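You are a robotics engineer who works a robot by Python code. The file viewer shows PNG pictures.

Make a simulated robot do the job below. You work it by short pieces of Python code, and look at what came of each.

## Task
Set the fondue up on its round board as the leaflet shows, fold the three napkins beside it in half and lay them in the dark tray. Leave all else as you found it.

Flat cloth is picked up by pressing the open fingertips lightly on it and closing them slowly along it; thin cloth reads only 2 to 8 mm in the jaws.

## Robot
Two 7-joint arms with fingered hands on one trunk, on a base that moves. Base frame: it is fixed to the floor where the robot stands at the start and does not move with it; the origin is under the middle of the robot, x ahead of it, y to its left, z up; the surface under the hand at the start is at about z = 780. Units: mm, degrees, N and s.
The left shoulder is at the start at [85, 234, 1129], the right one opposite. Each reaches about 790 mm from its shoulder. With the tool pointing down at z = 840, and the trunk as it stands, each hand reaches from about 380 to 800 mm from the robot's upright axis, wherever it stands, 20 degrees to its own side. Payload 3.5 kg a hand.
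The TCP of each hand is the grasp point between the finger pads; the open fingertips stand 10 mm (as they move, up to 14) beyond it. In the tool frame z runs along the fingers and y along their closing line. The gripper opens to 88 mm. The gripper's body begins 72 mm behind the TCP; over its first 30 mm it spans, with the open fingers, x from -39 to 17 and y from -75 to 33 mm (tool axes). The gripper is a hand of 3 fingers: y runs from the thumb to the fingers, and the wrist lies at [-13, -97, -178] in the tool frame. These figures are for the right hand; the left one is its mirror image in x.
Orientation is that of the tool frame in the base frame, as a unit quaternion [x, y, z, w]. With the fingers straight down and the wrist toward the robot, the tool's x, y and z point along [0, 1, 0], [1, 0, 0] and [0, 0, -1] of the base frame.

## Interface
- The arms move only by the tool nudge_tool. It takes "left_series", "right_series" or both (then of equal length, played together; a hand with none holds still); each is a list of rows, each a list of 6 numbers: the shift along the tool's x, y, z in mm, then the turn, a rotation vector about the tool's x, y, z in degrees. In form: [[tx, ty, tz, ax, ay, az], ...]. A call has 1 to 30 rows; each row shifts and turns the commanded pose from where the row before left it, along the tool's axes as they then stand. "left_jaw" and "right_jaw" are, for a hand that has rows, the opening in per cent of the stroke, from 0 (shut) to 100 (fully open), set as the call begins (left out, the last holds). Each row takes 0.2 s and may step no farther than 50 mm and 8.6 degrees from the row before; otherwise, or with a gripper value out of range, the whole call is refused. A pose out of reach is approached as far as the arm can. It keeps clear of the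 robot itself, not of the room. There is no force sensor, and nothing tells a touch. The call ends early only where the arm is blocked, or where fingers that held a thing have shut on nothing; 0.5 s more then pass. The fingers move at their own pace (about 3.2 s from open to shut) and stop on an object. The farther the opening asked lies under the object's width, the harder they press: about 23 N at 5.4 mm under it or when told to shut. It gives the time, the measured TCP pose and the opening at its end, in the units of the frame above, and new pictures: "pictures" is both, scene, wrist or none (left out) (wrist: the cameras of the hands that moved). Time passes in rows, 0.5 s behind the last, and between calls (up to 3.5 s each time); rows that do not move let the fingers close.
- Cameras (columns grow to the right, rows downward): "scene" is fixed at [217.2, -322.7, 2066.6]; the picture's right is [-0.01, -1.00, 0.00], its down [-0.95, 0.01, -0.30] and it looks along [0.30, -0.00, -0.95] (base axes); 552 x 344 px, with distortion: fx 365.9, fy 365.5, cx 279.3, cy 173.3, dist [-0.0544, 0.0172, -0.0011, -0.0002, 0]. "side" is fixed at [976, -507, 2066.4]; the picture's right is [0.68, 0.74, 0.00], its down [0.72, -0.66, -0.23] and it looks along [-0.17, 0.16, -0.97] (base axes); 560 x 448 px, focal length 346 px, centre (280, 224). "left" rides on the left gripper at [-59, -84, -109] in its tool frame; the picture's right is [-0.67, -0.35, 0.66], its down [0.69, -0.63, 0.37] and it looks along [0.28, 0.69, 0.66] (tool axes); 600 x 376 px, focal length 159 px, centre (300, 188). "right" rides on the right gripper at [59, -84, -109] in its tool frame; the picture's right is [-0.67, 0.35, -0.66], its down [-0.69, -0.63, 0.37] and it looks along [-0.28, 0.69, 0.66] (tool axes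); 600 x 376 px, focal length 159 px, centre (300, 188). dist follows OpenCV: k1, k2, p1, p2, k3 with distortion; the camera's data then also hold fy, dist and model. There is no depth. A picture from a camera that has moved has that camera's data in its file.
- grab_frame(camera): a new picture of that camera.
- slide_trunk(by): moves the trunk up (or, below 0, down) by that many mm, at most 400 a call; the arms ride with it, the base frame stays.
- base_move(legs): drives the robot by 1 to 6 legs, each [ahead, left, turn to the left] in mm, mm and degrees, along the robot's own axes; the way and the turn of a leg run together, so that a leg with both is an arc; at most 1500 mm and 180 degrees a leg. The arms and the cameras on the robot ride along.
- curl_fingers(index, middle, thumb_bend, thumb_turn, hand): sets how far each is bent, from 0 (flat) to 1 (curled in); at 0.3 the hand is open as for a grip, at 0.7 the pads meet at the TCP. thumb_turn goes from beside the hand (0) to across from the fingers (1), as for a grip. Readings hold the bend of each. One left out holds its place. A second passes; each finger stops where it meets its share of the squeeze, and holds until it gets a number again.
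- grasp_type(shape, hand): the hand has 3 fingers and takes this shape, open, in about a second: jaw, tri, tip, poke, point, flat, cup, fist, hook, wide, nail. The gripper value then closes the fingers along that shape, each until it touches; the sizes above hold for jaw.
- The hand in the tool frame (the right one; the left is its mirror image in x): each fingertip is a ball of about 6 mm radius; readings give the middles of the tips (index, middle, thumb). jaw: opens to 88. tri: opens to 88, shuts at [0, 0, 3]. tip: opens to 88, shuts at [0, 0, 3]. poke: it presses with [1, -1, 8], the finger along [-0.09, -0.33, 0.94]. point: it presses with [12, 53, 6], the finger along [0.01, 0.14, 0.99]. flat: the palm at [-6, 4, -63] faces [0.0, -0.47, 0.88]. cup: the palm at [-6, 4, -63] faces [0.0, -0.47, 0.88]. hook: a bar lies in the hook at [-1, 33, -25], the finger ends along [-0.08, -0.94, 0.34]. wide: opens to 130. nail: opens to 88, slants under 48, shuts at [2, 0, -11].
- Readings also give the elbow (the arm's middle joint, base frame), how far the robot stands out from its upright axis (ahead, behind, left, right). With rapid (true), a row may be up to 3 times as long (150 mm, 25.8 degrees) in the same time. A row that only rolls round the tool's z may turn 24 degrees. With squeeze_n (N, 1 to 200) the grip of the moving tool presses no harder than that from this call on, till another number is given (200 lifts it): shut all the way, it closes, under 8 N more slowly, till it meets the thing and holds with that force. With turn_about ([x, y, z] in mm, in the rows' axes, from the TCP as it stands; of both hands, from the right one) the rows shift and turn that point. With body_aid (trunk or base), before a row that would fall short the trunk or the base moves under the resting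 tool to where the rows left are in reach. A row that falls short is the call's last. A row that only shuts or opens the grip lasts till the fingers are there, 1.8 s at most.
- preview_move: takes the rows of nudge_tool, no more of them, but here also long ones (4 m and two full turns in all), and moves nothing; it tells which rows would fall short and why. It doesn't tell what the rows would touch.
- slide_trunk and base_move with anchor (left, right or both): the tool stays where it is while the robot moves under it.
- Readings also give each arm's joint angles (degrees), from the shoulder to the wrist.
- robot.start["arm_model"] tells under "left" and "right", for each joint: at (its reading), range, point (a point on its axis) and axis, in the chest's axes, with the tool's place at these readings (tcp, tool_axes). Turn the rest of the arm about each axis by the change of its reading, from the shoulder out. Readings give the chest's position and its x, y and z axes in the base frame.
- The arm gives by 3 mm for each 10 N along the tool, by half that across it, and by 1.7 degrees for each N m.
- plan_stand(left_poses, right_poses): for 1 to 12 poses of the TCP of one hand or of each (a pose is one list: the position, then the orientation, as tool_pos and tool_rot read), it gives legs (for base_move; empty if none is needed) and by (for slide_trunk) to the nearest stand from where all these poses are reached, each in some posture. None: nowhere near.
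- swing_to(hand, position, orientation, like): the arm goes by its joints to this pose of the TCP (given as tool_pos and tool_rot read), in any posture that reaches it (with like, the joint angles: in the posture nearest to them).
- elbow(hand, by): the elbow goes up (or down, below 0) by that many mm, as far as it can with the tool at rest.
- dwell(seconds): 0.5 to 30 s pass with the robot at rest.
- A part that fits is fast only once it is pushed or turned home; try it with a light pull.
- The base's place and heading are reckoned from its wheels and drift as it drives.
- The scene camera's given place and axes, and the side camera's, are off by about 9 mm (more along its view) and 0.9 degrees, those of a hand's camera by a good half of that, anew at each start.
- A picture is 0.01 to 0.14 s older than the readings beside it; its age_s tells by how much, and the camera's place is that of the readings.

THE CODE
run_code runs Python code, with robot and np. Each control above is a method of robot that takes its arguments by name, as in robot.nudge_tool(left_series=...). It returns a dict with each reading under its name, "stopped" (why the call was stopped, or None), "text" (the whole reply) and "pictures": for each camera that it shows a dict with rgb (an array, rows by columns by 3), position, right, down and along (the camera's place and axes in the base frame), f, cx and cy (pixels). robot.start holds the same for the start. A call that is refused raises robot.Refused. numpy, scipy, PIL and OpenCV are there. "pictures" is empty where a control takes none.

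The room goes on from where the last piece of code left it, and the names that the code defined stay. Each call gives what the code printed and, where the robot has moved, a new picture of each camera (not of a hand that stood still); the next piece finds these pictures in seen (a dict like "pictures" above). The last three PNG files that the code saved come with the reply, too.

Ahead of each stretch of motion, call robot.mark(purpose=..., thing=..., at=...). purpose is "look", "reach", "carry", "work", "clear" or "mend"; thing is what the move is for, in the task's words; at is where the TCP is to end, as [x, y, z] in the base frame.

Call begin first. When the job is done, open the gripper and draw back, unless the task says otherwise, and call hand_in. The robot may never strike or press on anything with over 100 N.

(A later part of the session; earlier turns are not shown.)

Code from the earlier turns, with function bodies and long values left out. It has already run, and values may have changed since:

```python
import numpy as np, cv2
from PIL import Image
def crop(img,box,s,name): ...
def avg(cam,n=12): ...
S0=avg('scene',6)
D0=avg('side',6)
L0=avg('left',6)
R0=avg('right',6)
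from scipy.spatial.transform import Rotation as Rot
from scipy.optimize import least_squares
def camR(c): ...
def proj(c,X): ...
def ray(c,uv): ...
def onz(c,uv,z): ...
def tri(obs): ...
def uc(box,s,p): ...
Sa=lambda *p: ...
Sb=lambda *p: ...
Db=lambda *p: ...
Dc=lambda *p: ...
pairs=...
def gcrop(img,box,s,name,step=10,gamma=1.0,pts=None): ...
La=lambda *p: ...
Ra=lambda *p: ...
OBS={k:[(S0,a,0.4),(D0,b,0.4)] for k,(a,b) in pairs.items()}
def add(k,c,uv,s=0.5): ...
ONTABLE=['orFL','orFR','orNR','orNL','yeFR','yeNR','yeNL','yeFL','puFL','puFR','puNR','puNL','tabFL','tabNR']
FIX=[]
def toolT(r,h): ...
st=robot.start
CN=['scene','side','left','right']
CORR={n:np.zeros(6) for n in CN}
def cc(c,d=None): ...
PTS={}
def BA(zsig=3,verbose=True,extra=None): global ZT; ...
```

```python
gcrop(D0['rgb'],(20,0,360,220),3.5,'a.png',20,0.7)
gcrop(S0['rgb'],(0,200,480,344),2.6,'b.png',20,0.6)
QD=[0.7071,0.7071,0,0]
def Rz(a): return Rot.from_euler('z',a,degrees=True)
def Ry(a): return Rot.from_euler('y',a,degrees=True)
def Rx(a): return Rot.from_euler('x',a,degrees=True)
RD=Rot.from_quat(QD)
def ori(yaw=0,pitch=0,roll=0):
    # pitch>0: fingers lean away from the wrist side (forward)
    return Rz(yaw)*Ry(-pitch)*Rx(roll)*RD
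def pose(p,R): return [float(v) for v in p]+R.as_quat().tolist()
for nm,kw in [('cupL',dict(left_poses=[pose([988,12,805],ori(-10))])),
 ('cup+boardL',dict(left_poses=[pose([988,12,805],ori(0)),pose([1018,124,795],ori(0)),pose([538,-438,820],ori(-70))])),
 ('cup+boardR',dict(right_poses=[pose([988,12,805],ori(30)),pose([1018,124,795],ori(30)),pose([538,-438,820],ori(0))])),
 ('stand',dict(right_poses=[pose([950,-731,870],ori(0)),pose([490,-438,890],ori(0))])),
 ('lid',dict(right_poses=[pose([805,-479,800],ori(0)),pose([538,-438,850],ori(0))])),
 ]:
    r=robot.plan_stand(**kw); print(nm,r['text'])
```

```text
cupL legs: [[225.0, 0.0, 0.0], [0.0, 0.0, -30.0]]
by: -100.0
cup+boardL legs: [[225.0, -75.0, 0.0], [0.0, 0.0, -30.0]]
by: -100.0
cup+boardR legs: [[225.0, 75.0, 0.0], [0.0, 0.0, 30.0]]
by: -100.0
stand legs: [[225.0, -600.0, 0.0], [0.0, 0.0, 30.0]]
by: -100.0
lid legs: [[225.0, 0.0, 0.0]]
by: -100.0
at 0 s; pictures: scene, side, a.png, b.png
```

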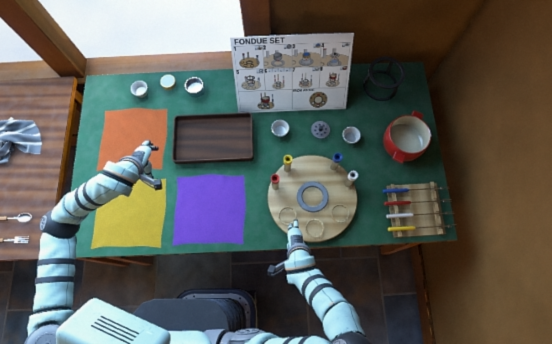

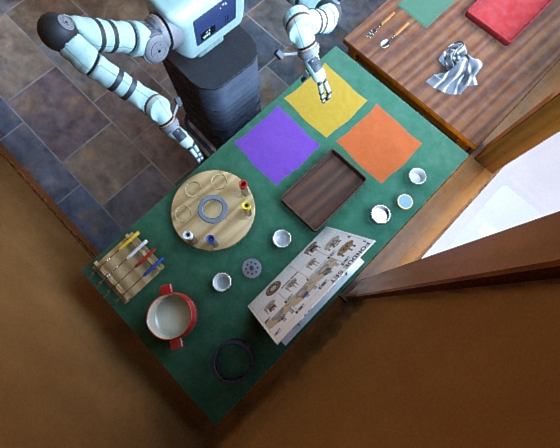

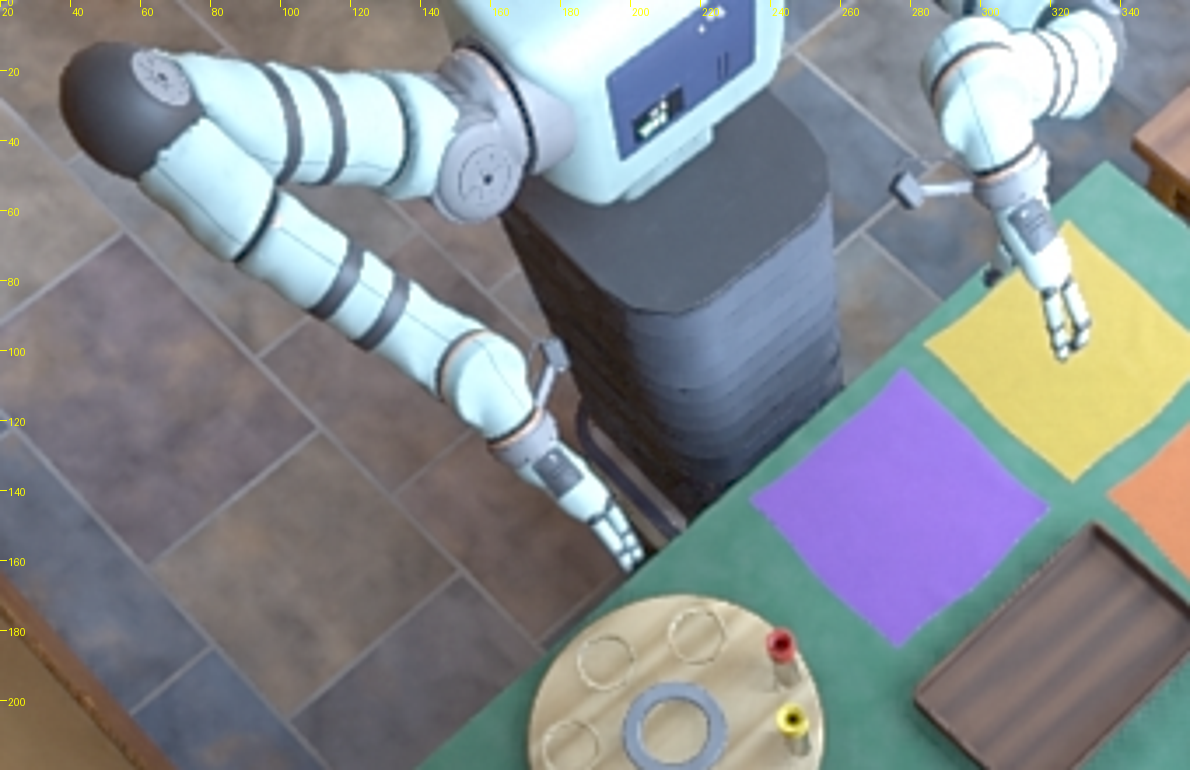

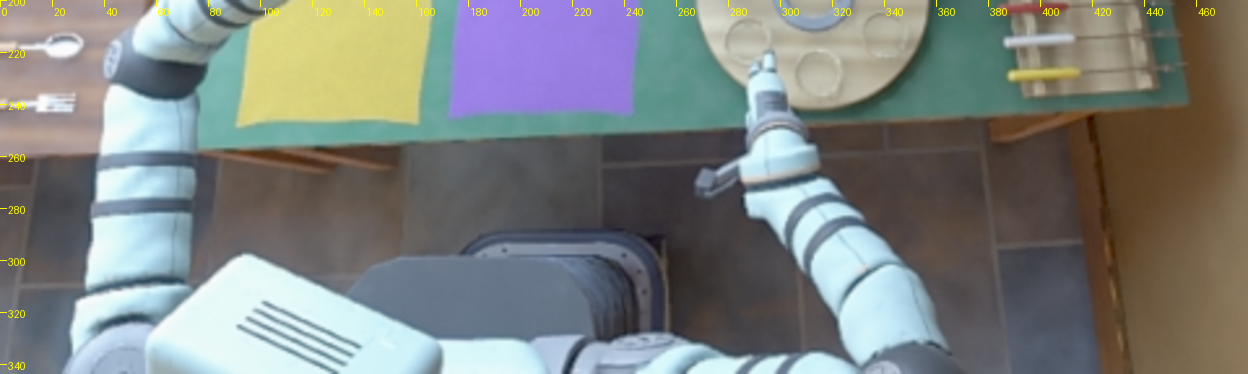

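```python
Sc=cc(S0);Dcam=cc(D0)
A=lambda *p: uc((20,0),3.5,p); B=lambda *p: uc((0,200),2.6,p)
for z in (850,900,950):
    print(z,'scene',[onz(Sc,B(*p),z).round(0) for p in [(400,258),(555,256),(590,300),(594,335)]],'side',[onz(Dcam,A(*p),z).round(0) for p in [(505,212),(600,292),(640,311),(700,310),(760,268),(828,195),(822,150),(770,90)]])
print('chassis',[onz(Sc,B(*p),z).round(0) for z in (100,200,300) for p in [(500,231),(620,231),(665,290)]])
print('table edge',[onz(Sc,B(*p),780).round(0) for p in [(200,150),(500,139),(800,124),(1188,105)]])
def row_to(p0,R0_,p1,R1):
    return list(R0_.inv().apply(np.array(p1,float)-p0))+list(np.degrees((R0_.inv()*R1).as_rotvec()))
def pv(h,p,R,r=None):
    r=r or LAST
    p0,R0_=toolT(r,h)
    return robot.preview_move(**{h+'_series':[row_to(p0,R0_,p,R)]})['text']
LAST=robot.start
for x in (800,850,900,950,1000):
    print(x,pv('left',[x,124,800],ori(0)))
for x in (850,900,950,1000):
    print(x,pv('left',[x,124,800],ori(0,35)))
```

```text
850 scene [array([192.,  85., 850.]), array([ 194., -106.,  850.]), array([ 143., -150.,  850.]), array([ 103., -156.,  850.])] side [array([ -64., -176.,  850.]), array([  94., -163.,  850.]), array([ 144., -145.,  850.]), array([190., -94., 850.]), array([195.,  -6., 850.]), array([175., 118., 850.]), array([124., 155., 850.]), array([ 18., 166., 850.])]
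900 scene [array([193.,  69., 900.]), array([ 195., -115.,  900.]), array([ 146., -157.,  900.]), array([ 108., -163.,  900.])] side [array([ -22., -190.,  900.]), array([ 130., -177.,  900.]), array([ 178., -160.,  900.]), array([ 222., -110.,  900.]), array([227., -27., 900.]), array([208.,  92., 900.]), array([158., 127., 900.]), array([ 57., 138., 900.])]
950 scene [array([194.,  52., 950.]), array([ 196., -123.,  950.]), array([ 149., -164.,  950.]), array([ 113., -169.,  950.])] side [array([  21., -203.,  950.]), array([ 166., -191.,  950.]), array([ 212., -175.,  950.]), array([ 254., -127.,  950.]), array([259., -47., 950.]), array([240.,  67., 950.]), array([193., 100., 950.]), array([ 96., 110., 950.])]
chassis [array([227., 135., 100.]), array([ 226., -105.,  100.]), array([ 114., -195.,  100.]), array([227., 112., 200.]), array([ 226., -115.,  200.]), array([ 120., -201.,  200.]), array([226.,  89., 300.]), array([ 226., -126.,  300.]), array([ 125., -208.,  300.])]
table edge [array([328., 394., 780.]), array([343., -14., 780.]), array([ 360., -416.,  780.]), array([ 378., -948.,  780.])]
800 left hand would fall short: row 1 (row 1: the arm is stretched; short by 75.0 mm and 0.0 degrees; the last pose is in reach with the trunk moved by -100.0 mm; with body_aid the robot looks for a place from which the rows are in reach)
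left fingertips at the last pose, as now bent (base frame): [[848.0, 120.0, 800.0], [849.0, 134.0, 799.0], [749.0, 125.0, 801.0]]
850 left hand would fall short: row 1 (row 1: the arm is stretched; short by 136.0 mm and 0.0 degrees; no clear posture reaches the last pose from here; it does with the base 100.0 mm ahead and 0.0 to the left and the trunk moved by -150.0; with body_aid the robot looks for a place from which the rows are in reach)
left fingertips at the last pose, as now bent (base frame): [[898.0, 120.0, 800.0], [899.0, 134.0, 799.0], [799.0, 125.0, 801.0]]
900 left hand would fall short: row 1 (row 1: the arm is stretched; short by 194.0 mm and 0.0 degrees; no clear posture reaches the last pose from here; it does with the base 200.0 mm ahead and 0.0 to the left; with body_aid the robot looks for a place from which the rows are in reach)
left fingertips at the last pose, as now bent (base frame): [[948.0, 120.0, 801.0], [949.0, 134.0, 799.0], [849.0, 125.0, 801.0]]
950 left hand would fall short: row 1 (row 1: the arm is stretched; short by 247.0 mm and 0.0 degrees; no clear posture reaches the last pose from here; it does with the base 200.0 mm ahead and 0.0 to the left and the trunk moved by -150.0; with body_aid the robot looks for a place from which the rows are in reach)
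left fingertips at the last pose, as now bent (base frame): [[998.0, 120.0, 801.0], [999.0, 134.0, 800.0], [899.0, 125.0, 801.0]]
1000 left hand would fall short: row 1 (row 1: the arm is stretched; short by 301.0 mm and 0.0 degrees; no clear posture reaches the last pose from here; it does with the base 300.0 mm ahead and 0.0 to the left; with body_aid the robot looks for a place from which the rows are in reach)
left fingertips at the last pose, as now bent (base frame): [[1048.0, 120.0, 801.0], [1049.0, 134.0, 800.0], [949.0, 125.0, 801.0]]
850 left hand would fall short: row 1 (row 1: the arm is stretched; short by 59.0 mm and 5.0 degrees; the last pose is in reach with the trunk moved by -150.0 mm; with body_aid the robot looks for a place from which the rows are in reach)
left fingertips at the last pose, as now bent (base frame): [[891.0, 120.0, 829.0], [892.0, 134.0, 829.0], [809.0, 125.0, 773.0]]
900 left hand would fall short: row 1 (row 1: the arm is stretched; short by 117.0 mm and 9.0 degrees; the last pose is in reach with the trunk moved by -150.0 mm; with body_aid the robot looks for a place from which the rows are in reach)
left fingertips at the last pose, as now bent (base frame): [[941.0, 120.0, 829.0], [942.0, 134.0, 829.0], [859.0, 125.0, 773.0]]
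950 left hand would fall short: row 1 (row 1: the arm is stretched; short by 176.0 mm and 13.0 degrees; no clear posture reaches the last pose from here; it does with the base 100.0 mm ahead and 0.0 to the left and the trunk moved by -150.0; with body_aid the robot looks for a place from which the rows are in reach)
left fingertips at the last pose, as now bent (base frame): [[991.0, 120.0, 829.0], [992.0, 134.0, 829.0], [909.0, 125.0, 773.0]]
1000 left hand would fall short: row 1 (row 1: the arm is stretched; short by 235.0 mm and 15.0 degrees; no clear posture reaches the last pose from here; it does with the base 200.0 mm ahead and 0.0 to the left and the trunk moved by -150.0; with body_aid the robot looks for a place from which the rows are in reach)
left fingertips at the last pose, as now bent (base frame): [[1041.0, 120.0, 829.0], [1042.0, 134.0, 829.0], [959.0, 125.0, 773.0]]
at 0 s; pictures: scene, side
```

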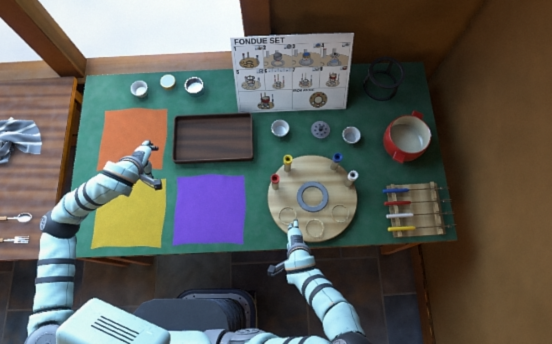

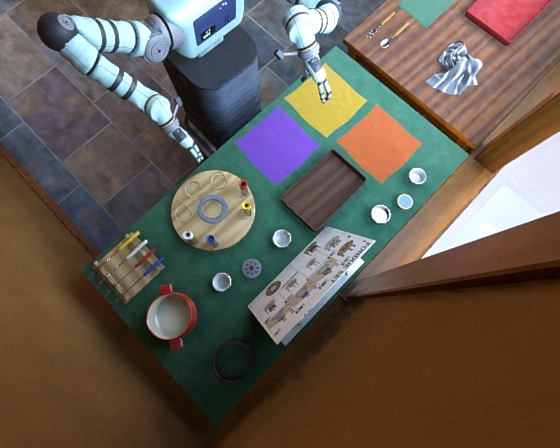

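```python
import time
AM=robot.start['arm_model']
def rod(a,t):
    K=np.array([[0,-a[2],a[1]],[a[2],0,-a[0]],[-a[1],a[0],0]]); return np.eye(3)+np.sin(t)*K+(1-np.cos(t))*K@K
MD={}
for h in AM:
    m=AM[h]; ax=np.array(m['axis']); ax/=np.linalg.norm(ax,axis=1)[:,None]
    MD[h]=dict(at=np.array(m['at']),rng=np.array(m['range']),pt=np.array(m['point']),ax=ax,tcp=np.array(m['tcp']),R=Rot.from_matrix(np.array(m['tool_axes']).T).as_matrix())
def fk(h,q,full=False):
    m=MD[h]; R=np.eye(3); t=np.zeros(3); P=[];Ax=[]
    for i in range(7):
        P.append(R@m['pt'][i]+t); Ax.append(R@m['ax'][i])
        Ri=rod(m['ax'][i],np.radians(q[i]-m['at'][i])); ti=m['pt'][i]-Ri@m['pt'][i]
        t=R@ti+t; R=R@Ri
    p=R@m['tcp']+t; Rt=R@m['R']
    return (p,Rt,np.array(P),np.array(Ax)) if full else (p,Rt)
CH0=np.array(st['chest position']); CA0=np.array(st['chest axes']).T
def chest(x,y,hd,dz):
    Rb=Rz(hd).as_matrix(); return np.array([x,y,dz])+Rb@CH0, Rb@CA0
def chest_of(r): return np.array(r['chest position']),np.array(r['chest axes']).T
def ik(h,p,R,ch,q0,it=60,mid=0.02):
    cp,cR=ch; pt=cR.T@(np.array(p,float)-cp); Rt=cR.T@R.as_matrix(); q=np.array(q0,float); rg=MD[h]['rng']; lo,hi=rg[:,0]+2,rg[:,1]-2
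    for k in range(it):
        pp,RR,P,Ax=fk(h,q,True)
        e=np.r_[pt-pp,200*Rot.from_matrix(Rt@RR.T).as_rotvec()]
        if np.linalg.norm(e)<0.3 and k>3: break
        J=np.r_[np.cross(Ax,pp-P).T,200*Ax.T]
        W=np.ones(7)
        for _ in range(2):
            Jw=J*W; Ji=Jw.T@np.linalg.inv(Jw@Jw.T+(8**2)*np.eye(6))
            u=(q-rg.mean(1))/(rg[:,1]-rg[:,0])*2
            dq=W*(Ji@e+(np.eye(7)-Ji@Jw)@(-mid*u**3*3))
            dq=np.degrees(dq); dq*=min(1,15/np.abs(dq).max())
            W=np.where(((q+dq<lo)|(q+dq>hi)),0.01,W)
        q=np.clip(q+dq,lo,hi)
    pp,RR,P,Ax=fk(h,q,True); e=np.r_[pt-pp,200*Rot.from_matrix(Rt@RR.T).as_rotvec()]
    return q,np.linalg.norm(e),P@cR.T+cp
for h in('left','right'):
    p,R,P,Ax=fk(h,MD[h]['at'],True); print((P@CA0.T+CH0).round(0),CA0@p+CH0)
    print(np.linalg.norm(P[3]-P[1]),np.linalg.norm(P[5]-P[3]))
print('wall',[onz(Sc,B(*p),0).round(0) for p in [(1075,140),(1100,370)]],[onz(Sc,B(*p),80).round(0) for p in [(1095,140),(1120,370)]])
print('table right edge',onz(Sc,Sb(1010,75),780),onz(Sc,Sb(1213,1137),780))
```

```text
[[  62.  173. 1113.]
 [  85.  234. 1129.]
 [ 173.  252. 1119.]
 [ 385.  271. 1115.]
 [ 428.  203. 1167.]
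 [ 459.   50. 1283.]
 [ 492.   50. 1239.]] [ 556.1547    37.21583 1105.79361]
302.5553998857069 287.32709583330285
[[  62. -173. 1113.]
 [  67. -240. 1113.]
 [  66. -300. 1180.]
 [  90. -450. 1329.]
 [ 160. -438. 1265.]
 [ 265. -371. 1115.]
 [ 298. -371. 1071.]] [ 361.42588 -358.59688  937.50195]
302.5422945639171 287.3032022097909
wall [array([  404., -1070.,     0.]), array([  -58., -1071.,     0.])] [array([  396., -1083.,    80.]), array([  -48., -1081.,    80.])]
table right edge [1114.61811796 -923.36301304  780.        ] [ 381.56706791 -949.37149128  780.        ]
at 0 s; pictures: none, as the robot has not moved
```

```python
from PIL import ImageDraw
def circ(c,r,n=72):
    a=np.linspace(0,2*np.pi,n,endpoint=False); return np.c_[c[0]+r*np.cos(a),c[1]+r*np.sin(a),np.full(n,float(c[2]))]
def view(c,X,rad,size=400,over=None,gamma=1.0,up=None):
    # virtual camera from the same place, looking at X, upright; returns image and virtual camera
    c=cc(c); X=np.array(X,float); p=c['position']; a=X-p; d=np.linalg.norm(a); a/=d
    upv=np.array([0,0,1.]) if abs(a[2])<0.85 else np.array([1.,0,0])
    if up is not None: upv=np.array(up,float)
    r=np.cross(a,upv); r/=np.linalg.norm(r); dn=np.cross(a,r)
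    v=dict(position=p,right=r,down=dn,along=a,f=size/2/(rad/d),cx=size/2,cy=size/2)
    u,w=np.meshgrid(np.arange(size)+.5,np.arange(size)+.5)
    D=((u-v['cx'])/v['f'])[...,None]*r+((w-v['cy'])/v['f'])[...,None]*dn+a
    Dd=D.reshape(-1,3); uv=proj(c,p+100*Dd); uv[Dd@c['along']<0.02]=-100
    uv=uv.reshape(size,size,2).astype(np.float32)-0.5
    im=cv2.remap(c['rgb'],uv[...,0],uv[...,1],cv2.INTER_CUBIC)
    if gamma!=1: im=(255*(im/255.)**gamma).astype(np.uint8)
    im=Image.fromarray(im)
    if over is not None and len(over):
        dr=ImageDraw.Draw(im)
        for q in proj(v,np.vstack(over)): dr.ellipse([q[0]-1,q[1]-1,q[0]+1,q[1]+1],fill=(255,0,255))
    return im,v
def sheet(ims,cols,name):
    w,h=ims[0].size; rows=(len(ims)+cols-1)//cols; S=Image.new('RGB',(w*cols,h*rows))
    for i,im in enumerate(ims): S.paste(im,((i%cols)*w,(i//cols)*h))
    S.save(name)
ims=[]
for k,r in [('cup',34),('fuel',27),('bowl1',32),('lid',35)]:
    for c in (S0,D0,L0,R0):
        ims.append(view(c,PTS[k],60,320,[circ(PTS[k],r,24),circ([*PTS[k][:2],780],r,12)])[0])
sheet(ims,4,'a.png')
ims=[]
for k,r in [('ring',36),('r1',30),('standtop',60),('potrim',68)]:
    for c in (S0,D0,R0):
        ims.append(view(c,PTS[k],{'ring':80,'r1':60}.get(k,130),400,[circ(PTS[k],r,24)],gamma=0.5 if k=='standtop' else 1)[0])
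sheet(ims,3,'b.png')
```

```text
at 0 s; pictures: a.png, b.png
```

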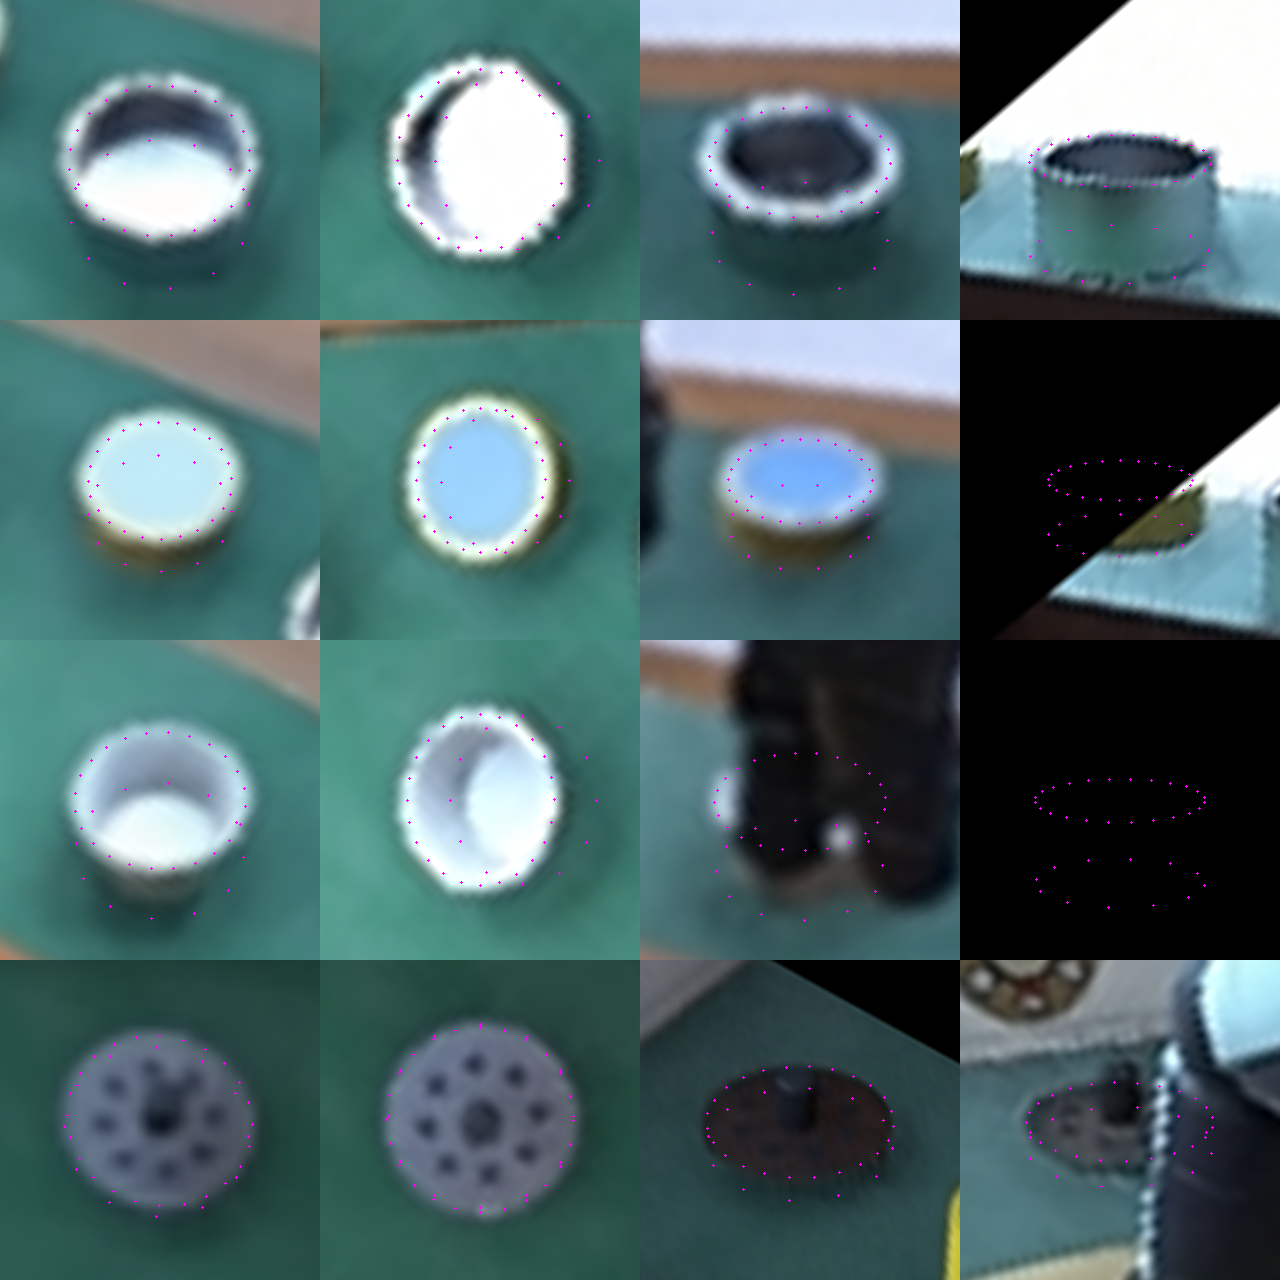

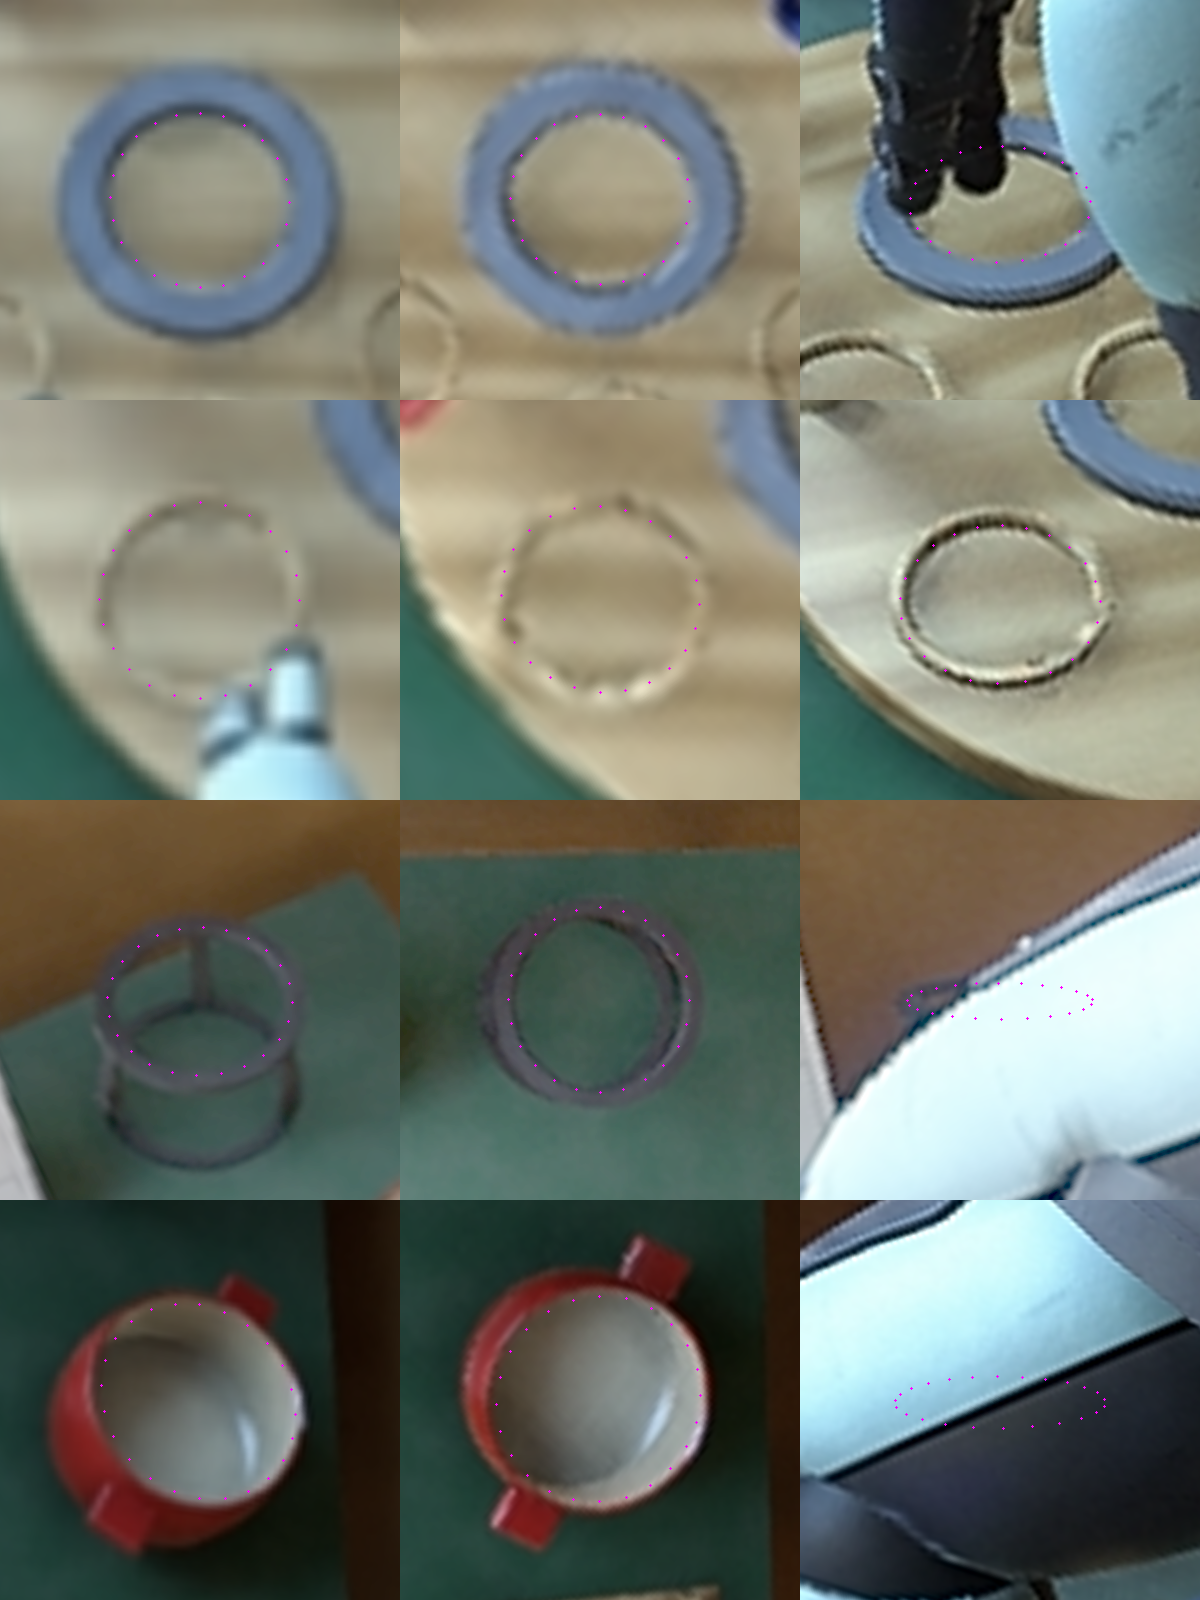

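```python
p0,R0_=toolT(st,'left')
r=robot.preview_move(left_series=[row_to(p0,R0_,[600,100,900],ori(0))]); print({k:v for k,v in r.items() if k!='pictures'})
def margin(h,q):
    rg=MD[h]['rng']; return np.minimum(q-rg[:,0],rg[:,1]-q).min()
def interp(p0,R0_,p1,R1,n):
    rv=(R0_.inv()*R1).as_rotvec(); return [(np.array(p0)+(np.array(p1,float)-p0)*t,R0_*Rot.from_rotvec(rv*t)) for t in np.linspace(0,1,n+1)[1:]]
def simpath(h,ch,q0,wps,verbose=True):
    q=np.array(q0,float); p,R=fk(h,q); p=ch[1]@p+ch[0]; R=Rot.from_matrix(ch[1]@R); worst=0
    for nm,p1,R1 in wps:
        emin=1e9; em=0
        for pp,RR in interp(p,R,p1,R1,8):
            q,e,P=ik(h,pp,RR,ch,q); em=max(em,e); emin=min(emin,P[3][2])
        p,R=np.array(p1,float),R1; worst=max(worst,em)
        if verbose: print(' ',nm,'err',round(em,1),q.round(0),'elbow',P[3].round(0),'minz',round(emin),'wr',P[5].round(0))
    return worst,q
for stand in [(110,-60,-60,-100),(95,-60,-45,-100)]:
    ch=chest(*stand); print(stand,'shoulder',(ch[1]@MD['left']['pt'][1]+ch[0]).round(0))
    simpath('left',ch,MD['left']['at'],[('pre',[900,12,920],ori(0)),('cup',[988,12,803],ori(0)),('up',[800,-100,970],ori(-20)),('over',[538,-438,970],ori(-70)),('put',[538,-438,820],ori(-70)),('over',[538,-438,970],ori(-70)),('fuel',[1018,124,900],ori(10)),('fuel',[1018,124,800],ori(10)),('up',[800,-100,970],ori(-20)),('lid',[806,-479,800],ori(-50)),('up',[800,-100,970],ori(-20)),('bowl',[982,232,800],ori(20))])
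```

```text
{'stopped': None, 'text': 'every row is in reach\nleft fingertips at the last pose, as now bent (base frame): [[648.0, 96.0, 900.0], [649.0, 110.0, 899.0], [549.0, 101.0, 900.0]]', 'every row is in reach': '', 'left fingertips at the last pose, as now bent (base frame)': [[648.0, 96.0, 900.0], [649.0, 110.0, 899.0], [549.0, 101.0, 900.0]]}
(110, -60, -60, -100) shoulder [ 355.  -16. 1029.]
  pre err 0.1 [ 50. 130. -70.  90. 110. -49.  62.] elbow [ 557.  152. 1175.] minz 1034 wr [ 803.   25. 1098.]
  cup err 0.0 [ 46. 105. -74.  60. 113. -39.  47.] elbow [ 631.  100. 1077.] minz 1077 wr [891.  25. 981.]
  up err 0.0 [ 56. 135. -57. 110. 112. -58.  63.] elbow [ 533.  164. 1191.] minz 1104 wr [ 713.  -55. 1148.]
  over err 0.0 [  82.   65.  -42.  110.  103. -107.   83.] elbow [ 643. -109. 1039.] minz 1039 wr [ 517. -343. 1148.]
  put err 0.0 [ 66.  63. -51. 114.  78. -88.  81.] elbow [645. -87. 971.] minz 971 wr [ 517. -343.  998.]
  over err 0.0 [ 88.  69. -52. 110. 103. -98.  82.] elbow [ 644.  -98. 1068.] minz 983 wr [ 517. -343. 1148.]
  fuel err 0.2 [ 59. 104. -85.  30. 138. -58.  27.] elbow [ 634.   91. 1079.] minz 1079 wr [ 920.  120. 1078.]
  fuel err 0.0 [ 32.  97. -64.  31. 135. -45.  26.] elbow [ 639.   96. 1031.] minz 1031 wr [920. 120. 978.]
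  up err 0.0 [ 41. 140. -50. 110. 117. -48.  58.] elbow [ 518.  142. 1222.] minz 1090 wr [ 713.  -55. 1148.]
  lid err 0.0 [ 68.  49. -33.  51.  71. -74.  40.] elbow [ 619. -144.  951.] minz 951 wr [ 753. -397.  978.]
  up err 0.0 [ 40. 141. -50. 110. 117. -47.  58.] elbow [ 517.  141. 1224.] minz 951 wr [ 713.  -55. 1148.]
  bowl err 0.1 [  5. 103. -63.  36. 161. -38.  20.] elbow [ 621.  133. 1055.] minz 1055 wr [887. 211. 978.]
(95, -60, -45, -100) shoulder [ 321.   46. 1029.]
  pre err 0.1 [ 41.  90. -16.  78.  91. -91.  71.] elbow [ 583.  198. 1034.] minz 1021 wr [ 803.   25. 1098.]
  cup err 0.0 [ 56.  68. -23.  38.  71. -70.  43.] elbow [614. 101. 971.] minz 971 wr [891.  25. 981.]
  up err 0.0 [  51.   91.  -19.   98.  101. -101.   77.] elbow [ 589.  185. 1050.] minz 973 wr [ 713.  -55. 1148.]
  over err 0.0 [  91.   42.  -47.   92.   97. -103.   71.] elbow [ 591.  -90. 1033.] minz 1031 wr [ 517. -343. 1148.]
  put err 0.0 [ 76.  41. -55.  95.  77. -86.  67.] elbow [591. -69. 954.] minz 954 wr [ 517. -343.  998.]
  over err 0.0 [ 95.  45. -53.  92.  98. -97.  70.] elbow [ 594.  -82. 1054.] minz 965 wr [ 517. -343. 1148.]
  fuel err 18.1 [ 71.  76. -26.  21.  74. -75.  35.] elbow [ 618.  104. 1038.] minz 1038 wr [ 902.  112. 1077.]
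  fuel err 16.7 [ 57.  66.   6.  21.  48. -67.  30.] elbow [615. 101. 977.] minz 977 wr [902. 117. 976.]
  up err 0.0 [  46.   73.    3.   98.   98. -125.   81.] elbow [603. 145. 973.] minz 923 wr [ 713.  -55. 1148.]
  lid err 27.5 [ 91.  21. -44.  10.  74. -56.  16.] elbow [ 527. -174. 1000.] minz 941 wr [ 728. -377.  969.]
  up err 117.7 [ 106.   54.    2.    4.   52. -116.   32.] elbow [ 596.  -28. 1134.] minz 1022 wr [ 869.  -94. 1194.]
  bowl err 113.3 [ 53.  73.  10.  13.  49. -64.  28.] elbow [609. 135. 995.] minz 995 wr [886. 211. 978.]
at 0 s; pictures: scene, side
```

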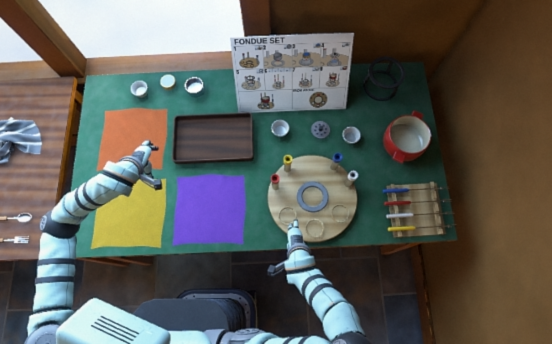

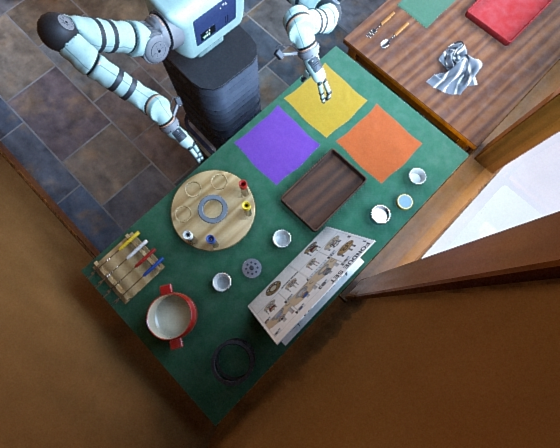

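```python
ODO={0:np.zeros(3)}; STAND=0; PIV={0:np.zeros(3)}
def odoT(s,o=None):
    o=ODO[s] if o is None else o
    R=Rz(o[2]); return R, PIV[s]+np.array([o[0],o[1],0])-R.apply(PIV[s])
def T2W(p,R=None,s=None):
    Ro,t=odoT(STAND if s is None else s); return (Ro.apply(p)+t) if R is None else (Ro.apply(p)+t,Ro*R)
def W2T(p,R=None):
    Ro,t=odoT(STAND); q=Ro.inv().apply(np.array(p,float)-t); return q if R is None else (q,Ro.inv()*R)
def cc(c,d=None,o=None):
    if 'name' not in c: return c
    d=CORR[c['name']] if d is None else d
    R=camR(c); out={k:v for k,v in c.items() if k!='name'}; P=np.array(c['position'],float)+d[:3]@R
    R2=Rot.from_rotvec(np.radians(d[3:])).as_matrix().T@R
    if c['name'] in('left','right') and c.get('stand',0):
        Ro,t=odoT(c['stand'],o); P=Ro.apply(P)+t; R2=Ro.apply(R2)
    out['position']=P; out['right'],out['down'],out['along']=R2; return out
def shot(cam,n=4):
    d=avg(cam,n); d['name']=cam; d['stand']=STAND; d['rd']=LAST; return d
def cur(h,r=None): return T2W(*toolT(r or LAST,h))
def ypr(R):
    e=(R*RD.inv()).as_euler('ZYX',degrees=True); return np.array([e[0],-e[1],e[2]])
def rep(r,hs=('left','right')):
    global LAST
    LAST=r
    print('t',r['time'],'stopped:',r['stopped'])
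    for h in hs:
        p,R=cur(h); print(h,p.round(1),'ypr',ypr(R).round(1),'gap',r[h+'_finger_gap'],'q',r[h+'_joint angles'],'elbow',r[h+'_elbow'])
    return r
def arc(dx,dy,th):
    # leg for a constant twist that ends at (dx,dy) in the robot's present axes
    a=np.radians(th); s=np.sinc(a/2/np.pi); u=Rz(-th/2).apply([dx,dy,0])/s; return [float(u[0]),float(u[1]),float(th)]
robot.mark(purpose='reach',thing='burner cup',at=[988,12,803])
r=robot.base_move(legs=[arc(118,20,-70)]); print(r['text']); rep(r)
STAND=1; PIV[1]=np.array([*r['robot x, y, heading'][:2],0.]); ODO[1]=np.zeros(3)
L1=shot('left'); 
```

```text
time: 3.5
left_tool_pos: [328.3, -499.7, 1102.9]
left_tool_rot: [0.987, 0.158, 0.0, -0.001]
left_finger_gap: 87.6
left_shape: jaw
left_bend: [0.3, 0.3, 0.3, 0.97]
left_fingertips: [[-5.0, 48.9, 2.0], [9.1, 50.2, 3.3], [0.0, -49.5, 0.9]]
left_joint angles: [90.5, 29.1, -34.9, 93.4, 105.0, -147.1, 117.7]
left_elbow: [496.0, -261.0, 1115.0]
right_tool_pos: [-108.1, -438.5, 935.1]
right_tool_rot: [0.987, 0.159, 0.001, -0.002]
right_finger_gap: 87.6
right_shape: jaw
right_bend: [0.3, 0.3, 0.3, 0.97]
right_fingertips: [[4.8, 48.3, 2.0], [-8.8, 50.0, 3.0], [0.3, -49.6, 1.4]]
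right_joint angles: [15.5, 138.8, -32.4, 143.9, 45.4, -23.2, 101.5]
right_elbow: [-280.0, -207.0, 1330.0]
trunk travel left (down, up): [-197.0, 257.0]
robot x, y, heading: [121.4, 16.4, -71.8]
stands out: [620.0, 250.0, 340.0, 530.0]
chest position: [125.9, -4.8, 1119.0]
chest axes: [[0.3084, -0.9346, -0.1772], [0.9497, 0.3132, 0.0009], [0.0547, -0.1686, 0.9842]]
t 3.5 stopped: None
left [ 328.3 -499.7 1102.9] ypr [-71.8  -0.1   0. ] gap 87.6 q [90.5, 29.1, -34.9, 93.4, 105.0, -147.1, 117.7] elbow [496.0, -261.0, 1115.0]
right [-108.1 -438.5  935.1] ypr [-71.7  -0.2   0.1] gap 87.6 q [15.5, 138.8, -32.4, 143.9, 45.4, -23.2, 101.5] elbow [-280.0, -207.0, 1330.0]
at 4 s; pictures: scene, right, left, side
```

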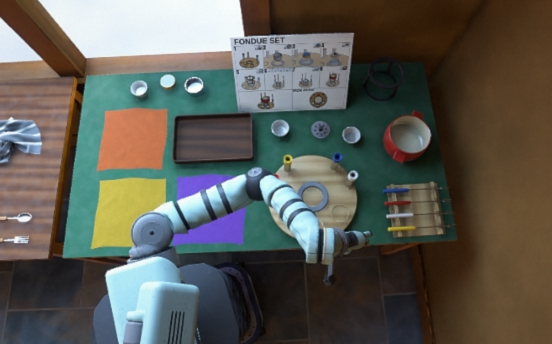

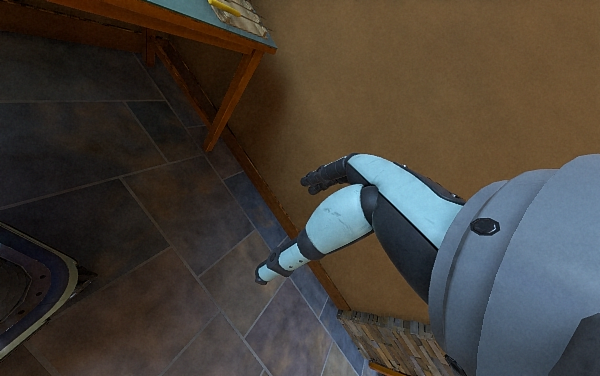

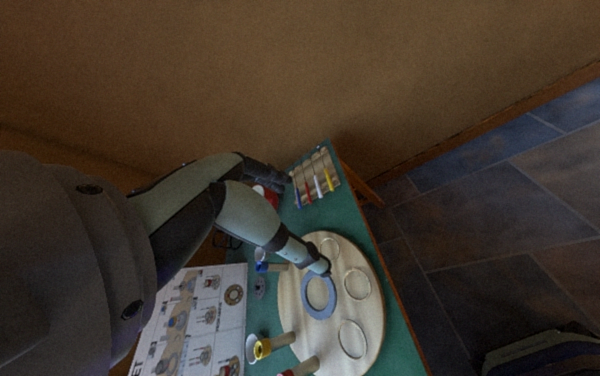

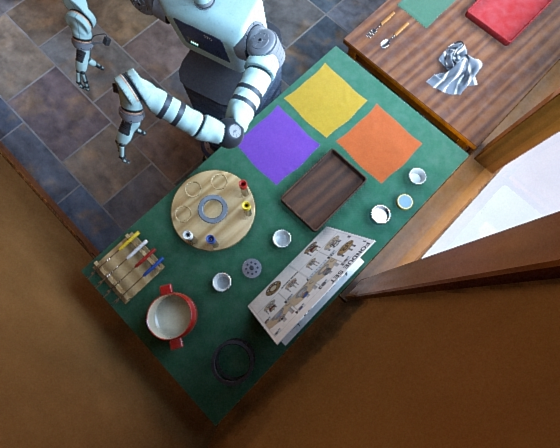

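```python
S1=shot('scene');D1=shot('side')
r=robot.slide_trunk(by=-100); rep(r); print(r['chest position'],r['chest axes'],r['trunk travel left (down, up)'])
L2=shot('left')
def marks(c,keys): return proj(cc(c),[PTS[k] for k in keys])
ks=['ring','r1','r2','r3','red','yel','blu','whi','fb','fr','fw','fy','fb2','fr2','fw2','fy2','tabNR','lid','leafBR']
gcrop(L1['rgb'],(180,120,420,376),5,'a.png',20,0.7,marks(L1,ks))
gcrop(L2['rgb'],(130,120,400,376),5,'b.png',20,0.7,marks(L2,ks))
```

```text
t 5.3 stopped: None
left [ 327.9 -497.2 1004.9] ypr [-71.6  -0.   -0.1] gap 87.6 q [125.8, 52.0, -71.3, 103.8, 114.1, -110.9, 115.7] elbow [552.0, -250.0, 1138.0]
right [-104.7 -449.4  779.7] ypr [-71.7  -8.3   0.4] gap 87.6 q [10.7, 146.7, -31.7, 144.4, 20.6, -17.2, 126.4] elbow [-221.0, -283.0, 1228.0]
[140.4, -48.1, 1006.7] [[0.2965, -0.8964, -0.3296], [0.9495, 0.3137, 0.0008], [0.1027, -0.3132, 0.9441]] [-97.0, 357.0]
at 5 s; pictures: scene, right, left, side, a.png, b.png
```

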